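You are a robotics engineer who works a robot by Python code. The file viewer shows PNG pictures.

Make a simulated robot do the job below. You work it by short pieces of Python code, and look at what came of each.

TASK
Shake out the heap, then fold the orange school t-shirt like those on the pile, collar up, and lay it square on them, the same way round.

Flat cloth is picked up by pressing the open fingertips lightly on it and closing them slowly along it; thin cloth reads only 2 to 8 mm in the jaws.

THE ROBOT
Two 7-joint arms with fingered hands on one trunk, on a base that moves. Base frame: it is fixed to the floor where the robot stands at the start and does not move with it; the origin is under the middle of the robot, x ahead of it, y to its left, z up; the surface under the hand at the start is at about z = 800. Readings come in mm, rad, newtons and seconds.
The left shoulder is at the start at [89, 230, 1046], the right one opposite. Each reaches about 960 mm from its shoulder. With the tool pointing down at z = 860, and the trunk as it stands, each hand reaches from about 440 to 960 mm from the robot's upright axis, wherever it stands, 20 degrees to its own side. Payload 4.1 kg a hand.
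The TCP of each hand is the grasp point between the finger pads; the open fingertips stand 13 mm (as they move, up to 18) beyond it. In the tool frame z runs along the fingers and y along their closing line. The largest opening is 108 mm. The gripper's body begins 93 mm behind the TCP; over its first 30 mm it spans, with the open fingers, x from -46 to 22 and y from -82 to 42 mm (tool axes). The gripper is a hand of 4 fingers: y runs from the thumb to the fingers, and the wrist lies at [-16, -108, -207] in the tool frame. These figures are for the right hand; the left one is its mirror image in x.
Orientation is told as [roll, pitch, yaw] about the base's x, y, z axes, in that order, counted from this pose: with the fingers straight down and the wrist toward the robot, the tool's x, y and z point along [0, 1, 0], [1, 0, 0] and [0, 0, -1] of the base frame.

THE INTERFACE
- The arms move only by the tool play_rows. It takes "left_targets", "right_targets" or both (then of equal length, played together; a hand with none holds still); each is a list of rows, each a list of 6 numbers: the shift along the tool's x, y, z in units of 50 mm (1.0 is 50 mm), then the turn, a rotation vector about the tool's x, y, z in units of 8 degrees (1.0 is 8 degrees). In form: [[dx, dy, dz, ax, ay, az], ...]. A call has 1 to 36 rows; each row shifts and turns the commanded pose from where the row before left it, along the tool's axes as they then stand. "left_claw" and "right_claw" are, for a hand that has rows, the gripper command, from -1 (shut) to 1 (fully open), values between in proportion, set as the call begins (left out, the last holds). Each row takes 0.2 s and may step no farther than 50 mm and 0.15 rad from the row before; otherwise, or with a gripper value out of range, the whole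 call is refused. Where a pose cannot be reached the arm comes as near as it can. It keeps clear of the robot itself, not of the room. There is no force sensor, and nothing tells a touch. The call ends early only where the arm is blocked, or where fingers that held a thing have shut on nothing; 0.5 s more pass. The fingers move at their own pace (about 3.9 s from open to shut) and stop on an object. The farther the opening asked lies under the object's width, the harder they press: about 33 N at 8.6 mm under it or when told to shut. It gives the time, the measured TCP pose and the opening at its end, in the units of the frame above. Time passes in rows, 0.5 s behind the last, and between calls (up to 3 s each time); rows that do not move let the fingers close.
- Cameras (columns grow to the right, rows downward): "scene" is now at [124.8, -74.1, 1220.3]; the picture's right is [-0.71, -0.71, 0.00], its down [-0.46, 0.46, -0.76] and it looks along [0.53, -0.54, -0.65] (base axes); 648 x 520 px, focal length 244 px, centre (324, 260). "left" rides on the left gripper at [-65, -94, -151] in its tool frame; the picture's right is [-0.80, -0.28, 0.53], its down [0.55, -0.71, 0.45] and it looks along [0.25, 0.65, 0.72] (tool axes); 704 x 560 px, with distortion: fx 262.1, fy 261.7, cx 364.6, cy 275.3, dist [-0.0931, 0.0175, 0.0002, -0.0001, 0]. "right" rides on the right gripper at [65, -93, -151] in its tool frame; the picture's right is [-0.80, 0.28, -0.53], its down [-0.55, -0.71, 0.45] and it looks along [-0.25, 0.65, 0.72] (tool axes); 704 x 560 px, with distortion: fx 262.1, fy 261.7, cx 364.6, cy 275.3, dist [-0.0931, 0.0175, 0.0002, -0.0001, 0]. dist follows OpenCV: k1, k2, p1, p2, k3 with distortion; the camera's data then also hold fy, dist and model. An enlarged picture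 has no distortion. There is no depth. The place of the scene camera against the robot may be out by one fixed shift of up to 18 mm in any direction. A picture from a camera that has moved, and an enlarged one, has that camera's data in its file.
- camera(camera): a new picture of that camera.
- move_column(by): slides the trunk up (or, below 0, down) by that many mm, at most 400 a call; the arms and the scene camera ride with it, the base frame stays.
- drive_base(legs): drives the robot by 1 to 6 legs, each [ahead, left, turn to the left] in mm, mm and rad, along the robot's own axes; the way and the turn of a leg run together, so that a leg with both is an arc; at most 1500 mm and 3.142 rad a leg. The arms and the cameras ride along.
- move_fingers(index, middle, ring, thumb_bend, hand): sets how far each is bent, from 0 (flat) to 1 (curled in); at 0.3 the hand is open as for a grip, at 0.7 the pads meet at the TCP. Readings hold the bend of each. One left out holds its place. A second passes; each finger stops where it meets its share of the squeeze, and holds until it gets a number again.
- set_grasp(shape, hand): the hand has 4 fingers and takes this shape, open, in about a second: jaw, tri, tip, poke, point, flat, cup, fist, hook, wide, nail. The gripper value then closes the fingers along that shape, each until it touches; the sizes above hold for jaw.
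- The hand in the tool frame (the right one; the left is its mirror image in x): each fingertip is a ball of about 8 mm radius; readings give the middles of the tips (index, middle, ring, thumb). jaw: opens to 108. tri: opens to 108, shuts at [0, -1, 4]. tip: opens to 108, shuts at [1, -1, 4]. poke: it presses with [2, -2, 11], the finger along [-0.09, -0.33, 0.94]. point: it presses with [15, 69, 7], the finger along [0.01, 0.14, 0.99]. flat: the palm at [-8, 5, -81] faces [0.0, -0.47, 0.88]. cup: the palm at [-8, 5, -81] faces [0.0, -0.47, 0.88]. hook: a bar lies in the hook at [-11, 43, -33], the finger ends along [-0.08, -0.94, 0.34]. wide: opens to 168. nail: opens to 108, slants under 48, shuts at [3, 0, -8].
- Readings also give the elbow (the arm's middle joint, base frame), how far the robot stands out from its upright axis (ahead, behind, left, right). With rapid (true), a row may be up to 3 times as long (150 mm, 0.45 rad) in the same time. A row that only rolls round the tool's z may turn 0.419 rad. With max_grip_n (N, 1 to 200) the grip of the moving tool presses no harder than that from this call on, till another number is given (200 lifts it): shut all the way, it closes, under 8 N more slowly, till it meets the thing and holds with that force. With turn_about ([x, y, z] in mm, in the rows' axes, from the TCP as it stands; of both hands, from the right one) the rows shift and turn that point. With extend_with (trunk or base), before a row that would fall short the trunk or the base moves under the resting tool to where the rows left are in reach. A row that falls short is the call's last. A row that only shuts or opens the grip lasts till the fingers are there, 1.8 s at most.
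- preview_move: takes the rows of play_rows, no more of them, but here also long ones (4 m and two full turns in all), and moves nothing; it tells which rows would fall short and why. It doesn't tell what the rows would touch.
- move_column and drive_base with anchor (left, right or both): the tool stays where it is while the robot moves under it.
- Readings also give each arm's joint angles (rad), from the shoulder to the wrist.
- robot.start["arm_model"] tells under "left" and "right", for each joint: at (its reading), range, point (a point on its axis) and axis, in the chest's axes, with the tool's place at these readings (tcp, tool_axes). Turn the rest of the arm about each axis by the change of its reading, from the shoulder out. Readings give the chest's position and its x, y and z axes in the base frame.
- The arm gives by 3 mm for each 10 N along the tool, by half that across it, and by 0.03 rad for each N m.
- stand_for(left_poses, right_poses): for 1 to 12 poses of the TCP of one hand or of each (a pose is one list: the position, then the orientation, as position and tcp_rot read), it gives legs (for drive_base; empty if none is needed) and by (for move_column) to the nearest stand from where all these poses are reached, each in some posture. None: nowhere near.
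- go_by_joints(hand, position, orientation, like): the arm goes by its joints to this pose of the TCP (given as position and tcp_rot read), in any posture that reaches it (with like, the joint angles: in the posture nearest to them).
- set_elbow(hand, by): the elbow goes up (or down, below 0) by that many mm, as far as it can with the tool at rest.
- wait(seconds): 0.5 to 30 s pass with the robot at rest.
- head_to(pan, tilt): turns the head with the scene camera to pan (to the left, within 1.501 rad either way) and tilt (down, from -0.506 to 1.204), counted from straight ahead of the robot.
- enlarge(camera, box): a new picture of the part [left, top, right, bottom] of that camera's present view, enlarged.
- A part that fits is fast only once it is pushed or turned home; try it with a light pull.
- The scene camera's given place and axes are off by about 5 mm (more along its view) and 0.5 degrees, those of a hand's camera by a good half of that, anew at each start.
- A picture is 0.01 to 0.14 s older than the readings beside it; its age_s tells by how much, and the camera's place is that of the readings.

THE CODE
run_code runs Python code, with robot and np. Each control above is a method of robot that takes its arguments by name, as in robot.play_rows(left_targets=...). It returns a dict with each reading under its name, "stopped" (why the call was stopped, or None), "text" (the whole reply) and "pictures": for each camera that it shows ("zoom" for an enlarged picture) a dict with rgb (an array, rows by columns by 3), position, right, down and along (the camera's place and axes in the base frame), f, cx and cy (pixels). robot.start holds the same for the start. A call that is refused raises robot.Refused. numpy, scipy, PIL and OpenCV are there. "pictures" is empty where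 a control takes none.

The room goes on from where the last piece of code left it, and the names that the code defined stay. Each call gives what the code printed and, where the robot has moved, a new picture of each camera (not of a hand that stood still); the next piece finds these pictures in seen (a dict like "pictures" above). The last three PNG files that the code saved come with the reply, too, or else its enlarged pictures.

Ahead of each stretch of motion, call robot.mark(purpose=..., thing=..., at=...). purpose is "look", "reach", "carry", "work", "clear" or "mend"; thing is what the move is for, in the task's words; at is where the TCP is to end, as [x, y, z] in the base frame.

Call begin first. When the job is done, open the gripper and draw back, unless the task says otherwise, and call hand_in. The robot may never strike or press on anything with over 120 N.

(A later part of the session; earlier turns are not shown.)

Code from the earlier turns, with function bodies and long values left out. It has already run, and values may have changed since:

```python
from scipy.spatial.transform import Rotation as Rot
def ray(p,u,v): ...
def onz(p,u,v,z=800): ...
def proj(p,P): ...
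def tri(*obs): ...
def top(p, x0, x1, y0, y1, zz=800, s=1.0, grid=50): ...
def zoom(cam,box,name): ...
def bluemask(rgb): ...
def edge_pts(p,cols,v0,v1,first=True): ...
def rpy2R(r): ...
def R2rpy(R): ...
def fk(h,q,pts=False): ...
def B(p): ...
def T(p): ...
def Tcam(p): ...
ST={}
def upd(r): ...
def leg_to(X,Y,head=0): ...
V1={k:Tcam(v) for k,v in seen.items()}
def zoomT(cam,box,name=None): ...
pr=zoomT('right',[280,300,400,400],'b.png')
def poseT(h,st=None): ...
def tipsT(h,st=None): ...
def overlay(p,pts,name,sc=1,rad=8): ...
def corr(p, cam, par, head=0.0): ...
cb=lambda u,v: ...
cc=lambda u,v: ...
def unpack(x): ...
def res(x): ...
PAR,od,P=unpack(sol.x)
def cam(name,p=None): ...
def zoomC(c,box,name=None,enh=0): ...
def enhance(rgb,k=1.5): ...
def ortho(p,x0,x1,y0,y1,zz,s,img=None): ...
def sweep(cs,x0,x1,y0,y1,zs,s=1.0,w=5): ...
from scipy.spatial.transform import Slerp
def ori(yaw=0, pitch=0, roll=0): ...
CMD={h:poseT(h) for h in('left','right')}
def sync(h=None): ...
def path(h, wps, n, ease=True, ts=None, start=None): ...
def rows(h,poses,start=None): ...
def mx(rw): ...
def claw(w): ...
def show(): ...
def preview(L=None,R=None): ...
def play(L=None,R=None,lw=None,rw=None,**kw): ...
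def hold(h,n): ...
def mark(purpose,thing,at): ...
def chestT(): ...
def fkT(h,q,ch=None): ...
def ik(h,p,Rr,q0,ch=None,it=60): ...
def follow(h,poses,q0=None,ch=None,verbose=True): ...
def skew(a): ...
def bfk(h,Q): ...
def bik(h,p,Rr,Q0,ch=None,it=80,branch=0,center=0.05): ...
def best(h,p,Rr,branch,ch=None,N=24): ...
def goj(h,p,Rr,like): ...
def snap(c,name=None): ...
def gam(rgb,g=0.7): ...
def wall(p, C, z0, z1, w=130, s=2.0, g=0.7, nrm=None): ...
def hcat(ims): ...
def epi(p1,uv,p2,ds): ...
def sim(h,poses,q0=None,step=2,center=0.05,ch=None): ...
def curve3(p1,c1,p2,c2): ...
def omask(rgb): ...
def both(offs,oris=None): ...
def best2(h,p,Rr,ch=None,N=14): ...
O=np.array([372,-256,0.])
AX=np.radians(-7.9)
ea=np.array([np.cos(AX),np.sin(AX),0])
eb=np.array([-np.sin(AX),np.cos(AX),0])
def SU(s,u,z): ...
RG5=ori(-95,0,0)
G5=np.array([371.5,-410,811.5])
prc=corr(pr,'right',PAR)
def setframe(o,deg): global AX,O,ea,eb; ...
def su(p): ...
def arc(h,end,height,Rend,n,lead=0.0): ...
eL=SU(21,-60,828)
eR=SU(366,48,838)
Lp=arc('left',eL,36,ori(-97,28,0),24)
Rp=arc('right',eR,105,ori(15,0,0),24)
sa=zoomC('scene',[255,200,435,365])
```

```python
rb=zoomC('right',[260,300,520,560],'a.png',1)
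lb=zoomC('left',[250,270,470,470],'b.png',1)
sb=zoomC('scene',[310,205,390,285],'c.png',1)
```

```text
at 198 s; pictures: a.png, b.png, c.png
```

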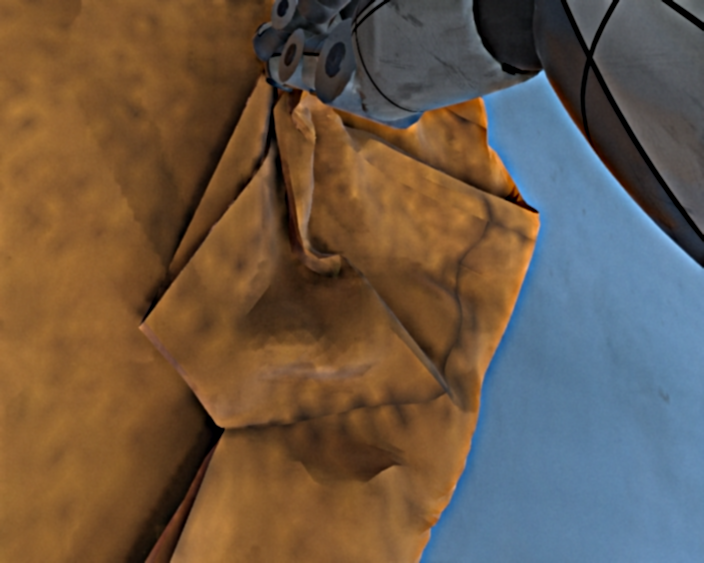

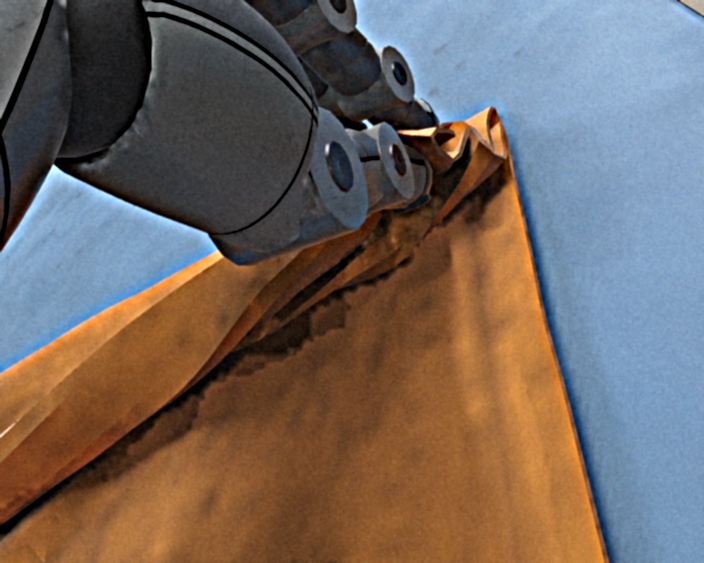

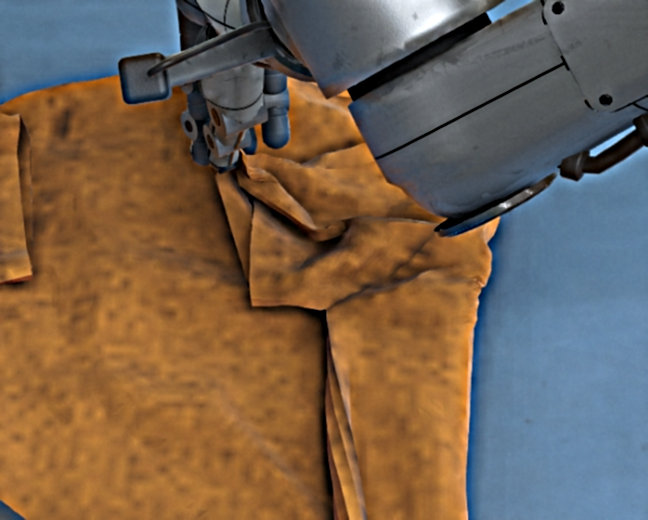

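```python
Lp=path('left',[(SU(21,-80,824),ori(-97,30,0))],5);Rp=path('right',[(SU(372,50,830),ori(15,0,0))],5)
play(Lp,Rp)
mark('clear','orange school t-shirt (right side fold)',SU(372,70,910))
ts=[0,4,7,12]
Lp=path('left',[(SU(21,-78,826),ori(-97,30,0)),(SU(18,-58,846),ori(-97,28,0)),(SU(25,40,915),ori(-90,15,0))],13,ts=ts)
Rp=path('right',[(SU(372,51,832),ori(15,0,0)),(SU(372,58,860),ori(15,0,0)),(SU(320,-20,940),ori(40,0,0))],13,ts=ts)
play(Lp,Rp,lw=34,rw=38);show()
sa=zoomC('scene',[255,200,435,365])
top(sa,330,870,-600,-40,zz=812,s=1.7).save('a.png')
```

```text
left [ 400.2 -231.1  915.3] err [0.4 0.3 0.3] rot err 0.007 w 35.0 q [1.29, 0.92, -2.05, 2.31, -0.29, -0.27, 1.32] elb [ 453.5  227.4 1234. ]
right [ 685.3 -327.6  940.4] err [ 0.2 -0.2  0.4] rot err 0.005 w 38.2 q [1.67, 0.91, -2.18, 1.94, 0.41, -0.38, 1.57] elb [ 472.7 -646.5 1355. ]
t 203.8 chest [  57.5 -229.5 1259.5]
at 204 s; pictures: scene, right, left, a.png
```

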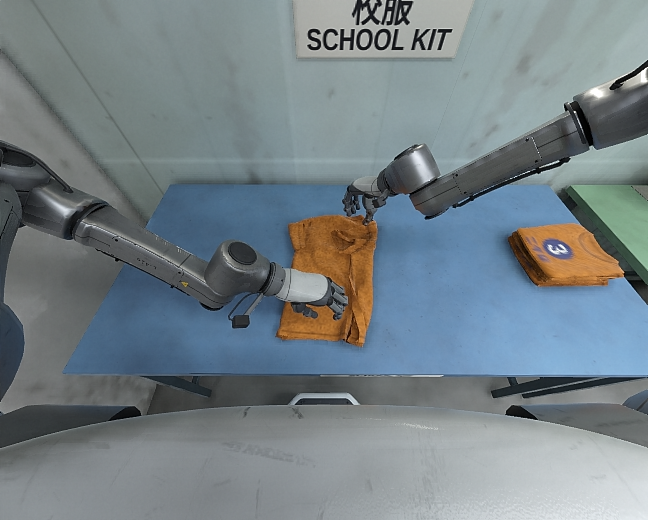

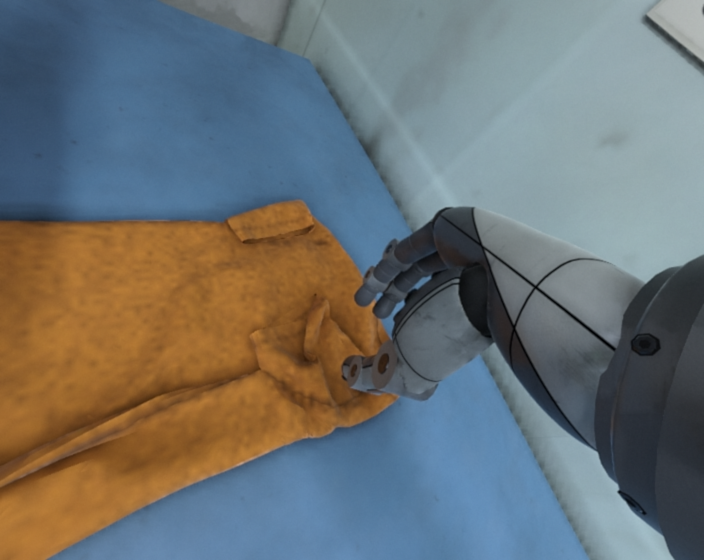

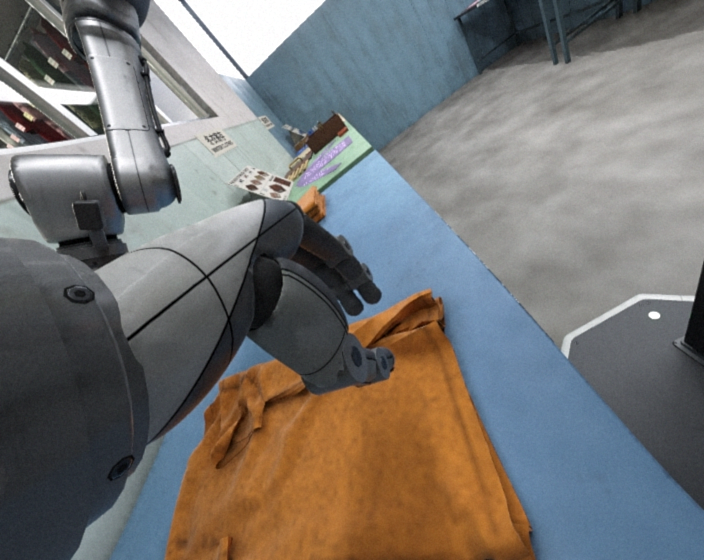

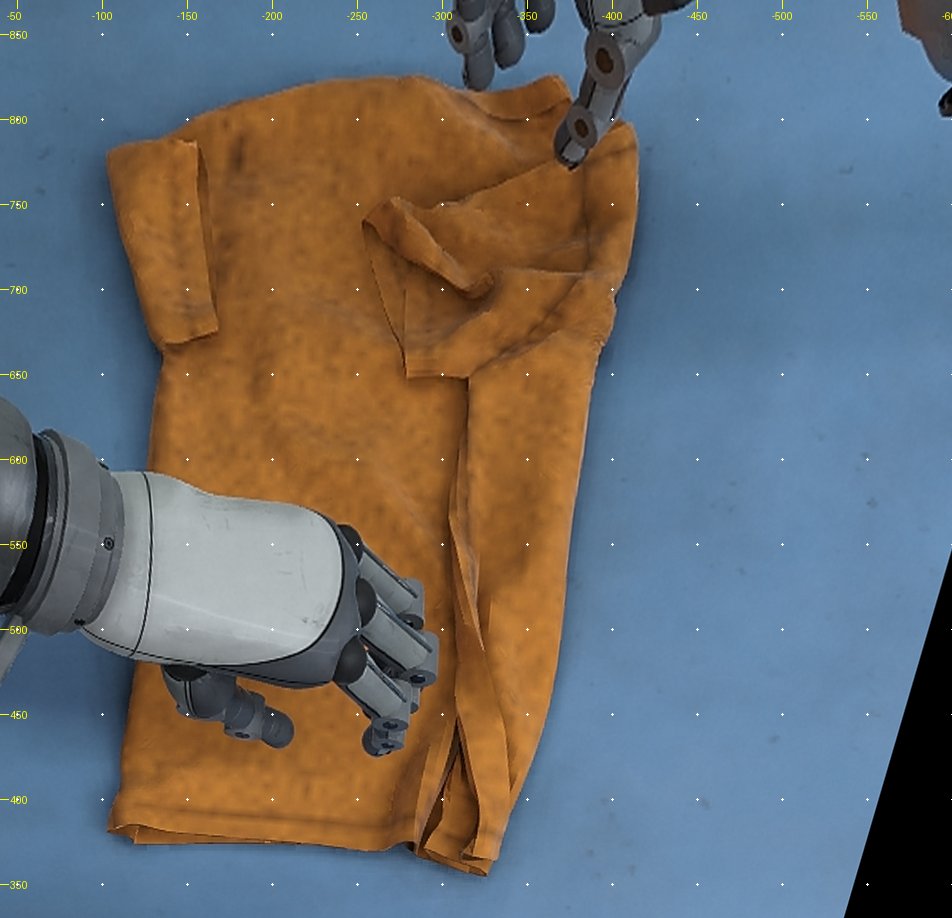

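```python
lb=zoomC('left',[330,265,480,385],'a.png',1)
sb=zoomC('scene',[315,280,395,355],'b.png',1)
rb=zoomC('right',[0,330,290,560],'c.png',1)
```

```text
at 204 s; pictures: a.png, b.png, c.png
```

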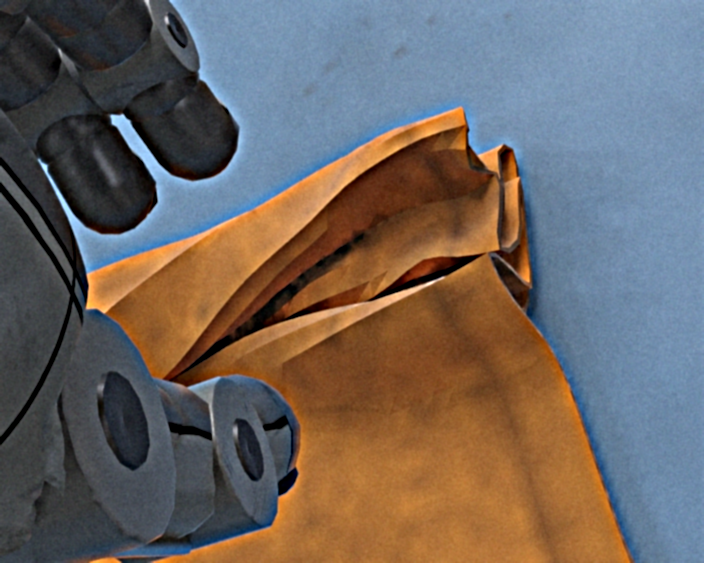

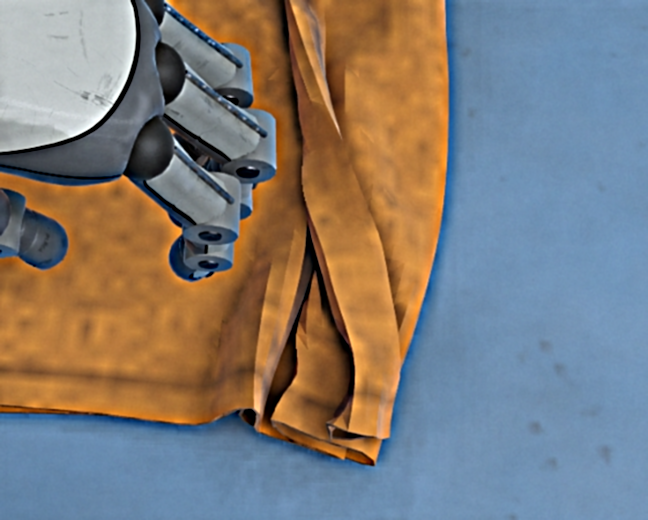

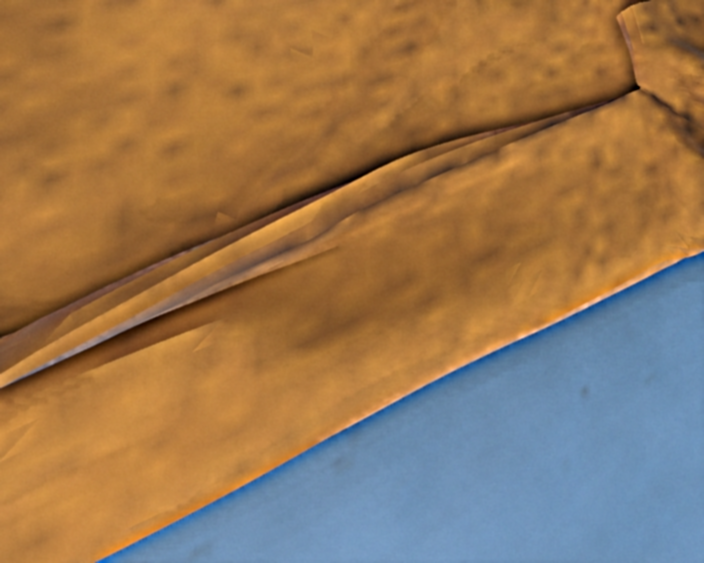

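```python
for nm,u,v in [('corner',(463,108),(388,438)),('c2',(468,150),(335,428)),('c3',(500,178),(350,437)),('low outer',(505,146),(375,464)),('S inner',(502,251),(272,420)),('ridge',(490,253),(252,412)),('ridgefoot',(528,308),(215,420))]:
    X_,e=tri((lb,*u),(sb,*v));print(nm,X_,e,su(X_))
for X_,e in curve3(lb,[(420,122),(380,137),(320,168),(260,205)],sb,[(390,437),(398,380),(392,300),(375,225),(345,150),(325,70)]): print('top edge',X_,e)
for X_,e in curve3(lb,[(440,131),(390,158),(335,195),(280,250)],sb,[(350,432),(353,370),(340,320),(320,260),(305,200),(302,130)]): print('inner edge',X_,e)
```

```text
corner [ 359.5 -329.8  826.4] [0.5, 0.5] [ -2.8 -62.6 826.4]
c2 [ 362.  -310.4  831.8] [0.1, 0.1] [ -2.7 -43.  831.8]
c3 [ 362.9 -317.9  811.1] [1.9, 1.9] [ -0.9 -50.4 811.1]
low outer [ 355.8 -327.1  809.5] [0.4, 0.4] [ -6.8 -60.4 809.5]
S inner [ 368.  -289.   819.9] [0.4, 0.4] [  0.6 -21.  819.9]
ridge [ 368.4 -281.   830.3] [0.2, 0.2] [  0.  -13.1 830.3]
ridgefoot [ 367.4 -267.9  824.3] [0.2, 0.2] [ -2.6  -0.2 824.3]
top edge [370.3, -333.0, 826.9] 0.0
top edge [381.5, -335.4, 827.7] 0.1
top edge [399.1, -335.6, 829.3] 0.2
top edge [418.3, -334.8, 830.2] 0.3
inner edge [365.3, -315.7, 836.9] 0.1
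inner edge [379.5, -317.7, 836.1] 0.1
inner edge [395.7, -315.1, 837.7] 0.2
inner edge [414.9, -311.4, 835.0] 0.1
at 204 s; pictures: none, as the robot has not moved
```

```python
G6=np.array([379,-325,834.]);RG6=ori(-92,0,0)
mark('mend','orange school t-shirt (pleated right hem corner)',G6)
Lp=path('left',[(G6+[0,8,40],RG6),(G6,RG6)],9,ts=[0,5,9])
play(L=Lp,lw=30)
la=zoomC('left',[310,260,450,410],'a.png',1)
play(L=hold('left',6),lw=0);show();print(ST['left_fingertips'])
la=zoomC('left',[310,260,450,410],'b.png',1)
```

```text
left [ 379.5 -324.6  834. ] err [0.5 0.4 0. ] rot err 0.003 w 0.0 q [1.48, 0.4, -2.19, 2.13, 0.0, -0.51, 1.4] elb [ 523.7   31.4 1233. ]
right [ 685.5 -328.5  940. ] err [ 0.4 -1.1  0. ] rot err 0.003 w 38.2 q [1.67, 0.91, -2.18, 1.94, 0.42, -0.37, 1.57] elb [ 473.6 -646.1 1355. ]
t 210.0 chest [  57.8 -230.5 1260. ]
[[-8.8, 3.4, 4.3], [8.6, 3.3, 4.9], [27.0, -0.1, 0.7], [-0.4, -8.4, 4.0]]
at 210 s; pictures: scene, left, a.png, b.png
```

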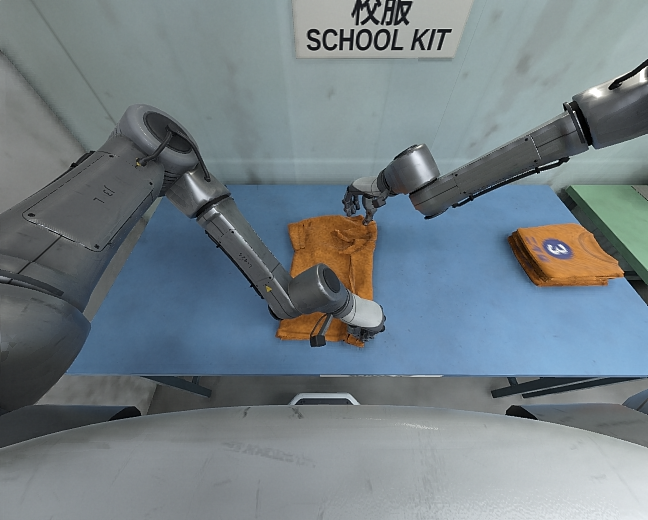

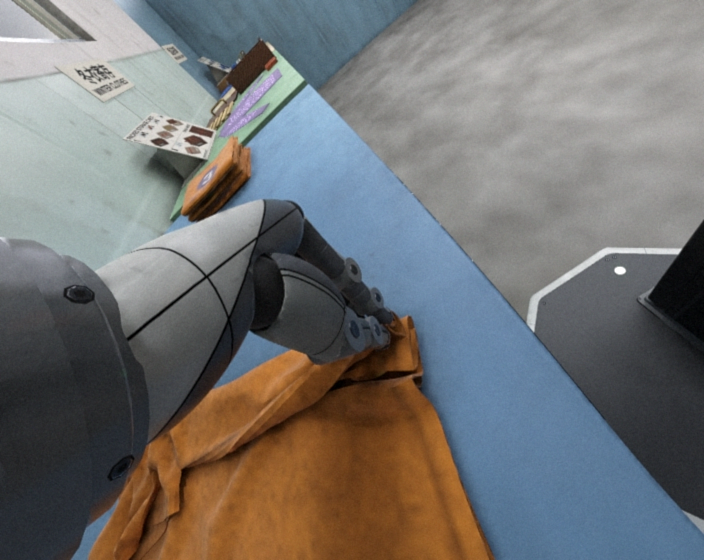

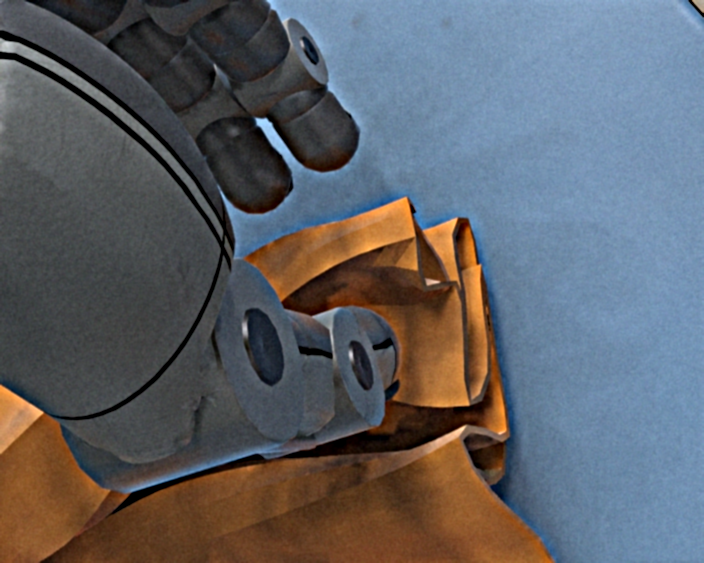

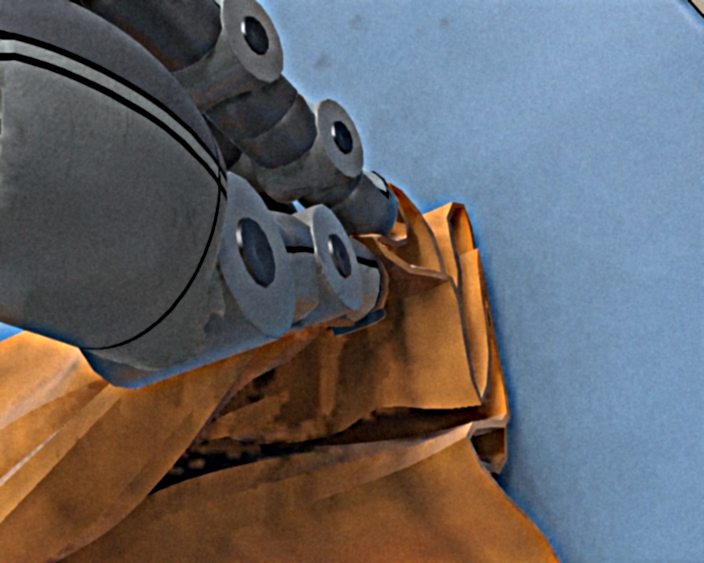

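```python
Lp=path('left',[([376,-345,862],ori(-95,0,0)),([370,-398,835],ori(-97,-10,0))],11,ts=[0,4,11])
play(L=Lp);show();print(ST['left_fingertips'])
la=zoomC('left',[270,250,520,500],'a.png',1)
sa=zoomC('scene',[255,200,435,365])
top(sa,330,870,-600,-40,zz=812,s=1.7).save('b.png')
```

```text
left [ 370.  -398.2  835.2] err [-0.  -0.2  0.2] rot err 0.007 w 0.0 q [1.75, 0.07, -2.2, 1.98, 0.37, -0.42, 1.41] elb [ 508.5 -117.7 1299. ]
right [ 685.5 -328.7  940. ] err [ 0.4 -1.3  0. ] rot err 0.004 w 38.2 q [1.67, 0.91, -2.18, 1.93, 0.42, -0.38, 1.57] elb [ 474.2 -644.8 1356. ]
t 212.7 chest [  57.6 -231.4 1260. ]
[[-9.7, 2.7, 5.0], [9.2, 3.8, 4.6], [27.0, -0.1, 0.7], [-0.4, -8.4, 4.0]]
at 213 s; pictures: scene, left, a.png, b.png
```

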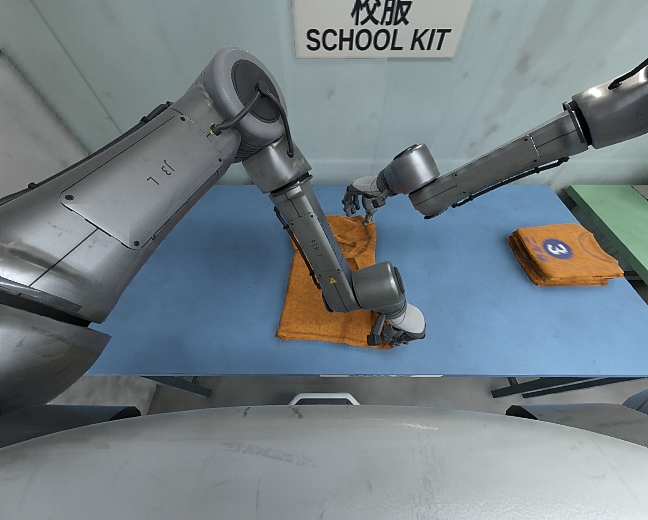

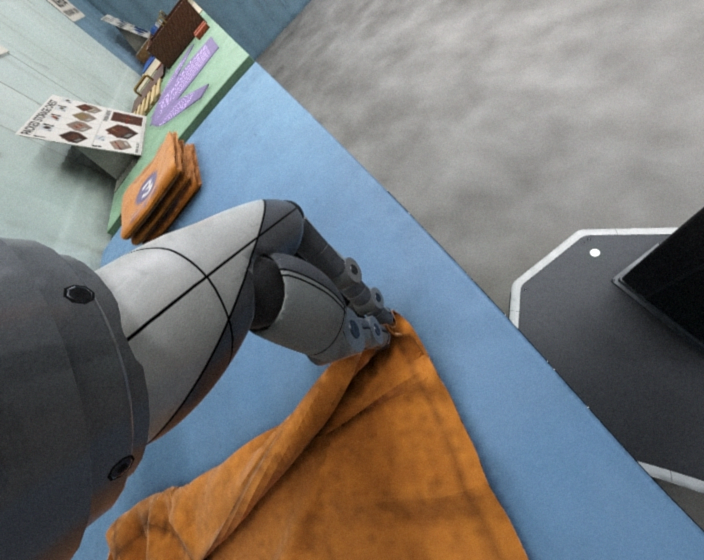

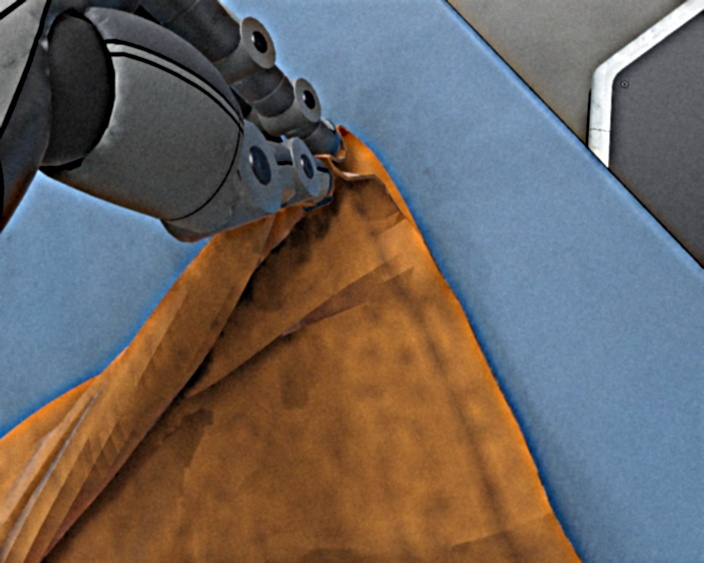

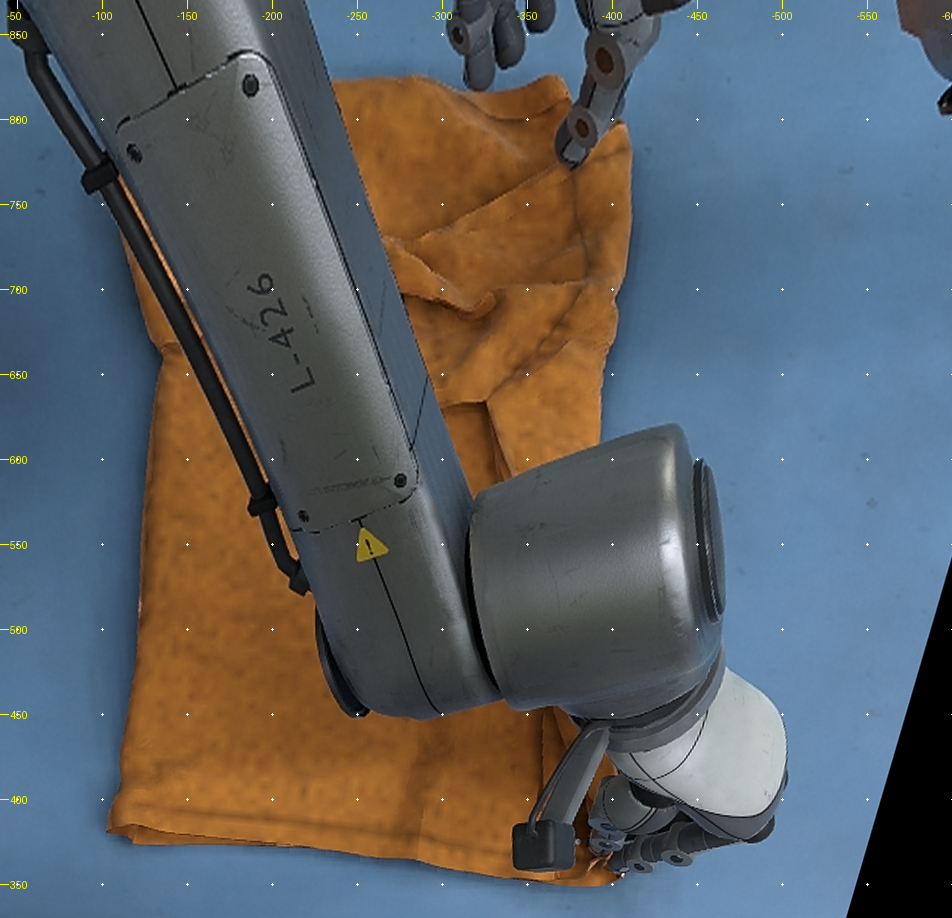

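```python
eL=SU(19,-60,832)
mark('work','orange school t-shirt: fold the right side in at the hem',eL)
Lp=arc('left',eL,26,ori(-97,8,0),12)
play(L=Lp);show();print(ST['left_fingertips'])
la=zoomC('left',[270,250,520,500],'a.png',1)
sa=zoomC('scene',[255,200,435,365])
top(sa,330,870,-600,-40,zz=812,s=1.7).save('b.png')
```

```text
left [ 381.1 -329.   832. ] err [-0.3  0.9  0. ] rot err 0.008 w 0.0 q [1.36, 0.49, -2.12, 2.09, -0.1, -0.37, 1.3] elb [ 513.2   77.9 1192. ]
right [ 685.6 -328.4  940. ] err [ 0.5 -1.   0. ] rot err 0.003 w 38.2 q [1.7, 0.92, -2.19, 1.95, 0.43, -0.37, 1.57] elb [ 471.9 -644.6 1355. ]
t 215.6 chest [  57.7 -230.3 1251.3]
[[-9.7, 2.5, 4.6], [8.9, 2.7, 5.0], [27.0, -0.1, 0.7], [-0.4, -8.4, 4.0]]
at 216 s; pictures: scene, left, a.png, b.png
```

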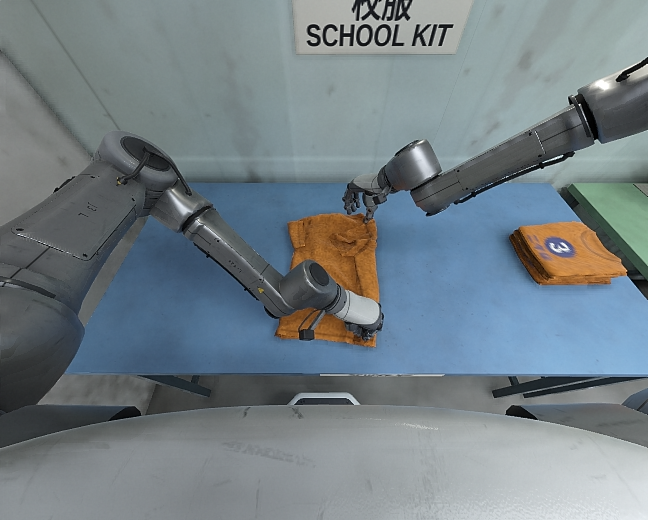

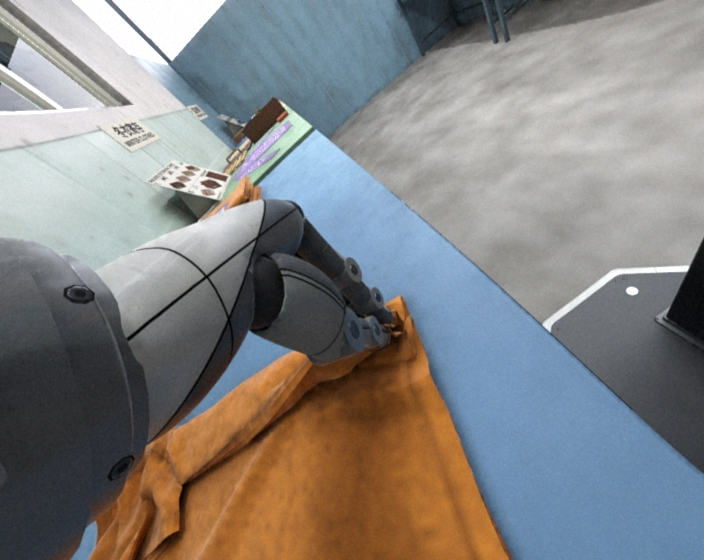

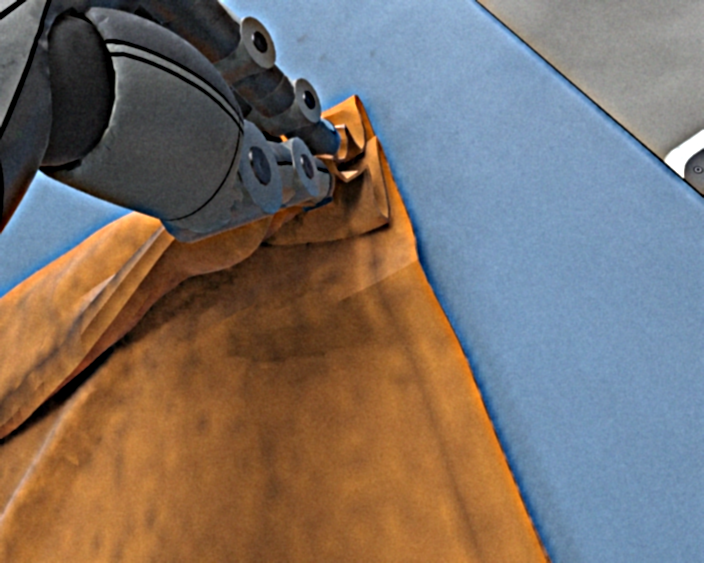

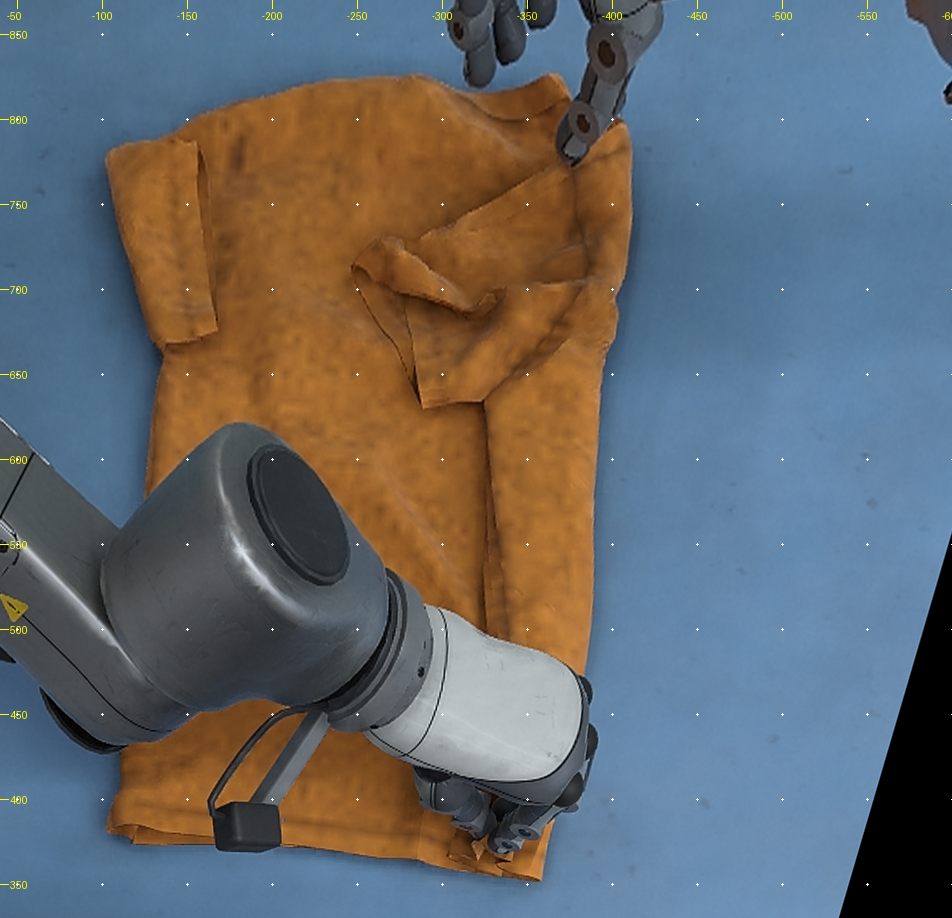

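```python
la=zoomC('left',[365,280,445,360],'a.png',1)
sb=zoomC('scene',[340,315,390,355],'b.png',1)
```

```text
at 216 s; pictures: a.png, b.png
```

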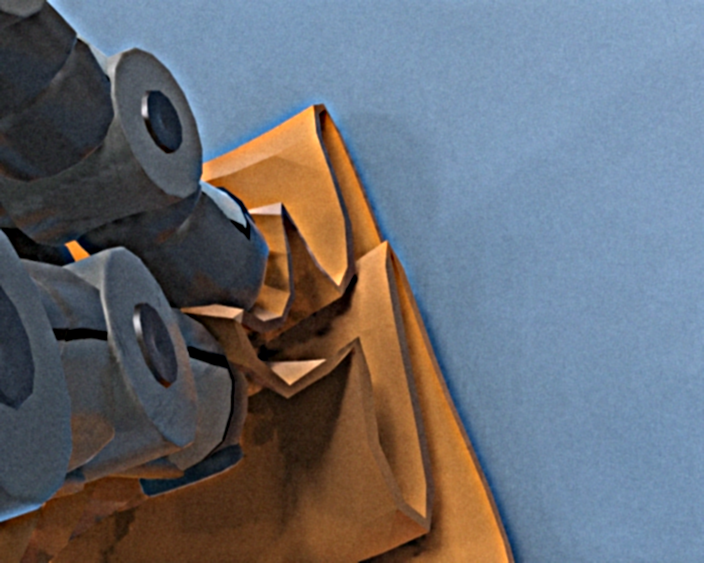

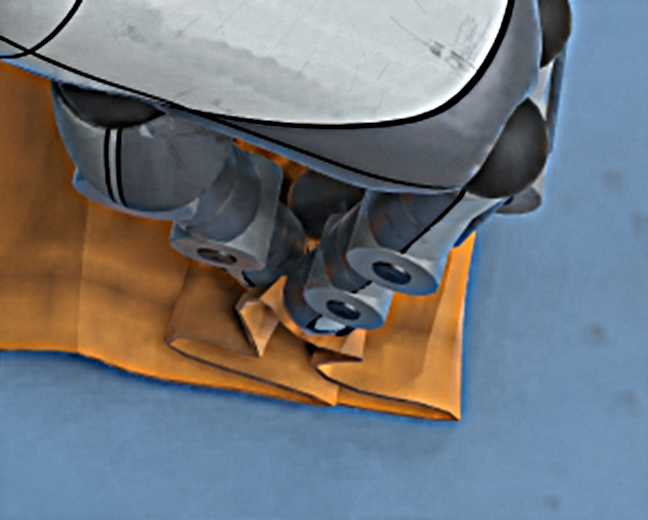

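```python
Lp=path('left',[(SU(19,-36,831),ori(-97,10,0))],5)
play(L=Lp)
la=zoomC('left',[345,270,465,390],'a.png',1)
mark('clear','orange school t-shirt (right hem corner)',SU(40,20,920))
Lp=path('left',[(SU(19,-36,833),ori(-97,10,0)),(SU(19,-32,865),ori(-97,10,0)),(SU(60,60,930),ori(-80,5,0))],11,ts=[0,4,7,11])
play(L=Lp,lw=20);show()
sa=zoomC('scene',[255,200,435,365])
top(sa,330,870,-600,-40,zz=812,s=1.7).save('b.png')
l=snap('left');uv=proj(l,SU(10,-60,815))[0];la=zoomC('left',[uv[0]-70,uv[1]-50,uv[0]+50,uv[1]+50],'c.png',1)
```

```text
left [ 437.4 -215.6  929.9] err [ 0.4  0.3 -0.1] rot err 0.001 w 20.6 q [1.55, 0.9, -2.17, 2.39, -0.02, -0.44, 1.38] elb [ 474.1  195.9 1304. ]
right [ 685.6 -328.   939.9] err [ 0.6 -0.6 -0.1] rot err 0.003 w 38.2 q [1.7, 0.92, -2.19, 1.95, 0.43, -0.37, 1.57] elb [ 471.9 -644.6 1355. ]
t 220.6 chest [  57.7 -229.8 1250.4]
at 221 s; pictures: scene, left, a.png, b.png, c.png
```

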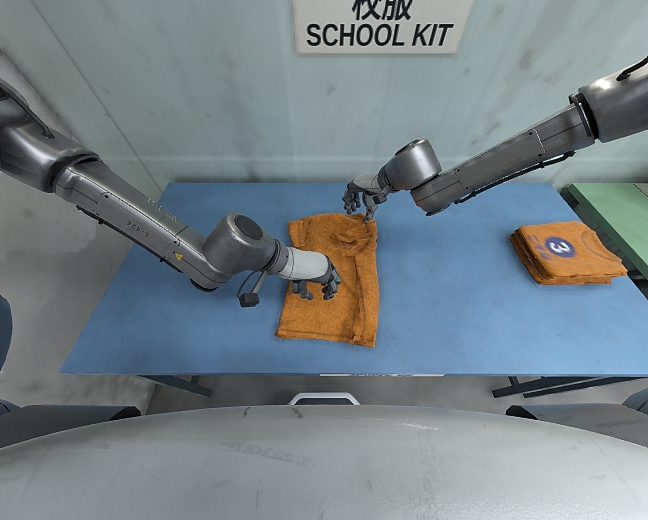

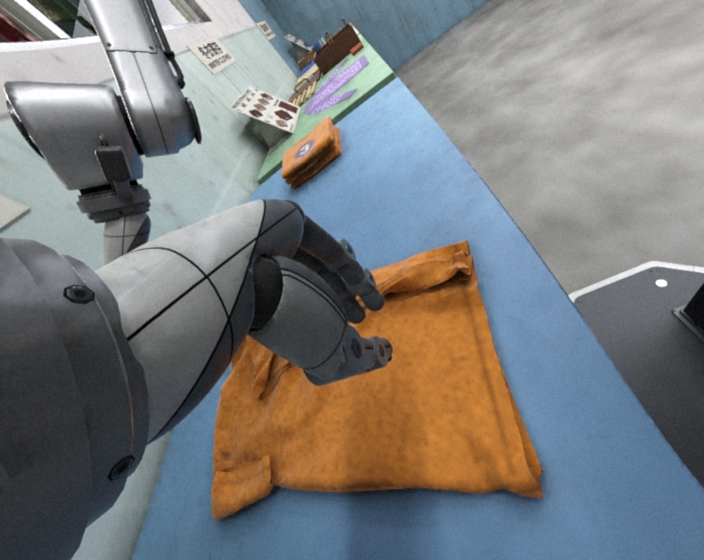

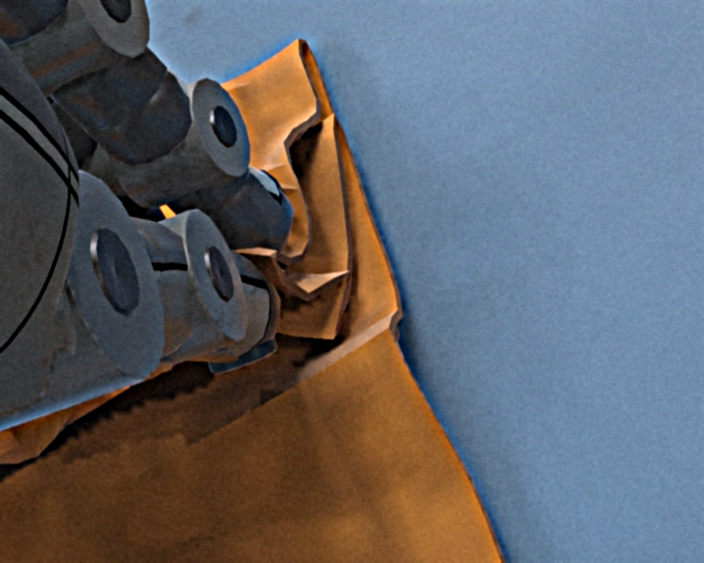

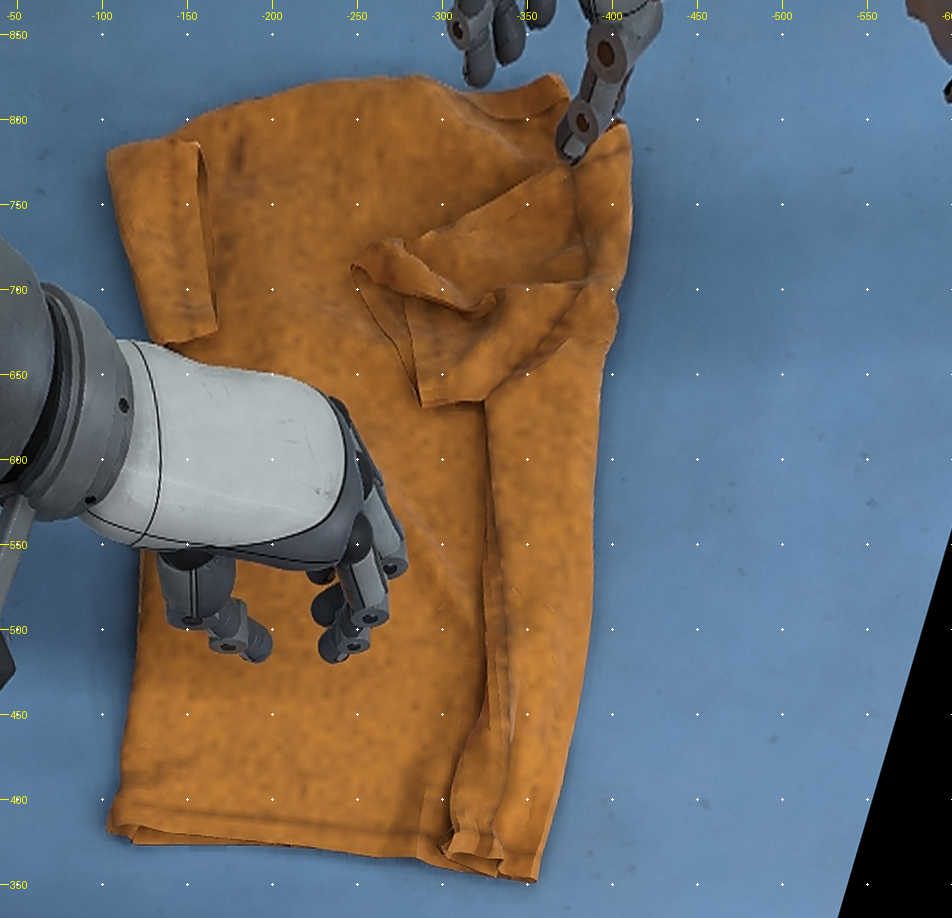

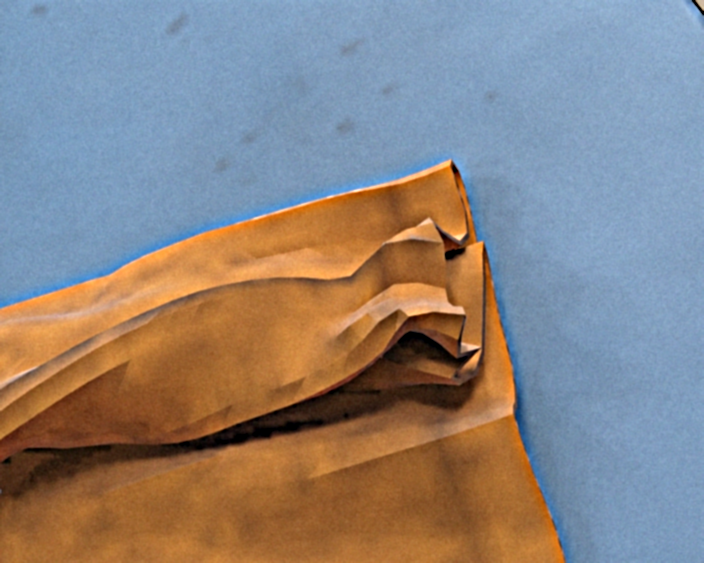

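```python
rb=zoomC('right',[220,185,330,265],'a.png',1)
sb=zoomC('scene',[275,208,335,258],'b.png',1)
lb=zoomC('left',[190,435,300,530],'c.png',1)
```

```text
at 221 s; pictures: a.png, b.png, c.png
```

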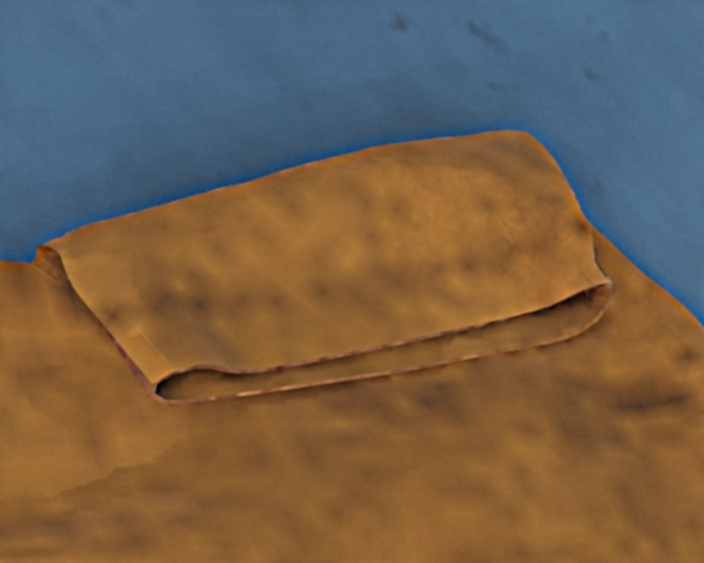

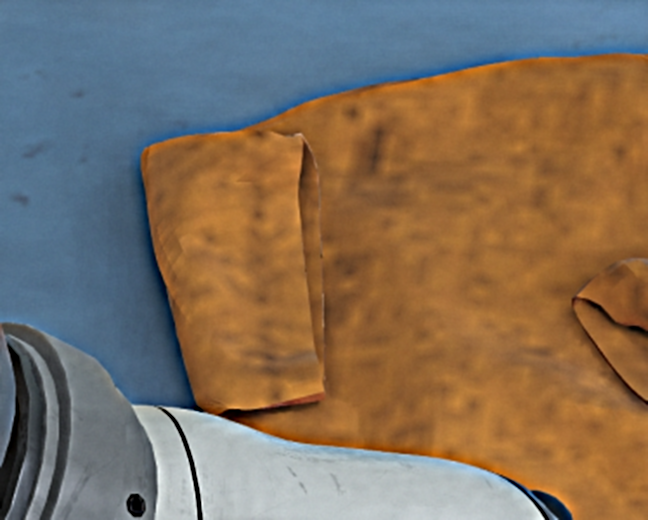

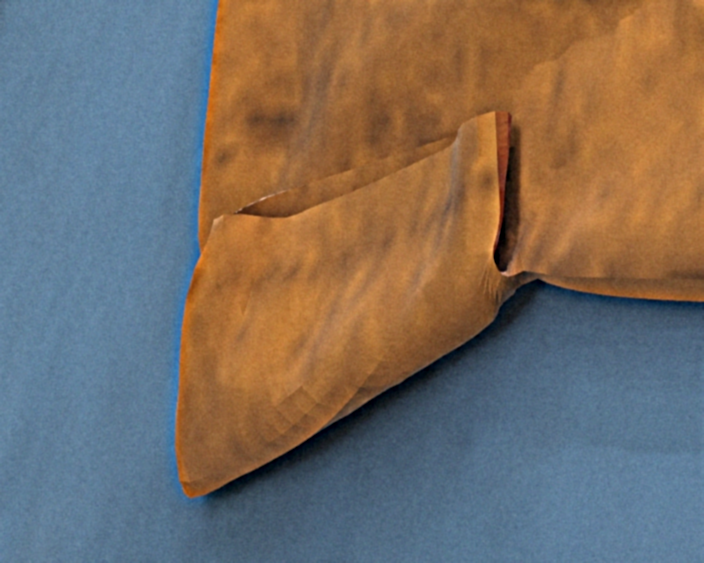

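```python
print('far corner',tri((rb,610,283),(sb,301,134),(lb,220,216)))
print('near corner top',tri((rb,158,385),(sb,324,392),(lb,495,112)))
print('near corner bot',tri((rb,160,401),(sb,322,401),(lb,511,113)))
print('fold far',tri((rb,522,132),(sb,143,150),(lb,190,495)))
print('dark spot',tri((rb,655,403),(sb,376,150),(lb,268,120)))
for X_,e in curve3(rb,[(570,298),(520,315),(450,334),(350,353),(250,372)],sb,[(301,134),(303,160),(298,200),(303,260),(312,330),(322,385)]): print('top edge',X_,e)
for X_,e in curve3(rb,[(600,320),(560,341),(480,357),(380,375)],sb,[(304,137),(317,165),(322,240),(324,320),(325,395)]): print('low edge',X_,e)
Hm,Sc=sweep([rb,sb,lb],660,810,-200,-90,np.arange(795,850,1.0),s=1.0,w=5)
print('     ',np.arange(-100,-191,-10))
for x in range(800,660,-10): print(x,' '.join('%4d'%Hm[810-x,-90-y] if Sc[810-x,-90-y]>0.25 else '   .' for y in range(-100,-191,-10)))
```

```text
far corner (array([ 779.7, -157. ,  821.2]), [0.8, 1.7, 1.6])
near corner top (array([ 677. , -168.4,  813.1]), [0.7, 2.2, 1.9])
near corner bot (array([ 678.5, -168. ,  806.6]), [0.9, 2.4, 1.9])
fold far (array([ 786.6, -101. ,  806.4]), [0.9, 1.7, 2.2])
dark spot (array([ 787.6, -181.1,  807. ]), [1.5, 2.9, 3.1])
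top edge [772.2, -157.2, 815.3] 0.1
top edge [762.9, -155.9, 807.7] 0.2
top edge [746.1, -157.1, 803.7] 0.1
top edge [721.2, -160.4, 804.8] 0.0
top edge [698.2, -164.0, 806.8] 0.1
low edge [783.3, -158.7, 807.0] 0.1
low edge [772.5, -161.6, 804.0] 0.0
low edge [751.1, -163.6, 803.6] 0.0
low edge [726.9, -165.2, 802.7] 0.1
      [-100 -110 -120 -130 -140 -150 -160 -170 -180 -190]
800    .    .  800    .    .    .    .  799  825    .
790    .    .    .  806    .  823  824  803  803    .
780  805    .  795    .  829  827  828  804  803    .
770  806  806  796    .  812  809  809  801    .  801
760  807  807  813  813  809  808  808    .    .  804
750  808  808  814  815  807  807  807    .    .  809
740  808  808  809  825  807  807  807    .    .  820
730    .  808  808  804  805  805  806    .    .    .
720    .  808  808  807  806  810  807  802    .  807
710    .  808  807  807  807  807  810  803  805    .
700    .    .  807  807  809  810  811    .    .    .
690    .    .  807  807  821  813    .    .    .    .
680    .    .  807  807    .  817  816  816  803    .
670    .    .    .    .  819  817  795    .  803  805
at 221 s; pictures: none, as the robot has not moved
```

```python
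G7=np.array([778,-142,824.]);RG7=ori(-8,6,0)
G8=np.array([402,-117,811.5]);RG8=ori(85,0,0)
mark('reach','orange school t-shirt (left cuff and left hem corner)',G7)
Lp=path('left',[([560,-70,930],ori(-45,5,0)),([740,-110,900],RG7),(G7+[0,0,42],RG7)],22,ts=[0,8,16,22])
Rp=path('right',[([540,-400,935],ori(60,0,0)),([420,-300,905],ori(80,0,0)),(G8+[0,0,45],RG8)],22,ts=[0,7,13,22])
preview(Lp,Rp)
play(Lp,Rp,lw=30,rw=26);show()
rb=zoomC('right',[230,270,400,420],'a.png',1)
lb=zoomC('left',[310,270,480,420],'b.png',1)
top(rb,350,450,-170,-60,zz=808,s=6,grid=10).save('c.png')
```

```text
L (32.6, 0.091) R (35.6, 0.066) every row is in reach
left fingertips at the last pose, as now bent (base frame): [[677.0, -444.0, 864.0], [686.0, -429.0, 864.0], [695.0, -413.0, 868.0], [650.0, -418.0, 861.0]]
right fingertips at the last pose, as now bent (base frame): [[332.0, -234.0, 852.0], [348.0, -242.0, 852.0], [364.0, -251.0, 856.0], [316.0, -287.0, 853.0]]
left [ 777.6 -141.   866.2] err [-0.4  1.   0.2] rot err 0.004 w 29.6 q [1.39, 0.7, -1.94, 1.64, 0.41, -0.8, 1.86] elb [ 498.7  144.4 1238. ]
right [ 401.8 -117.   856.3] err [-0.2 -0.  -0.2] rot err 0.005 w 24.3 q [1.49, 0.41, -2.1, 2.15, 0.15, -0.6, 1.38] elb [ 524.6 -491.9 1238. ]
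t 226.1 chest [  58.  -228.8 1259.3]
at 226 s; pictures: scene, right, left, a.png, b.png, c.png
```

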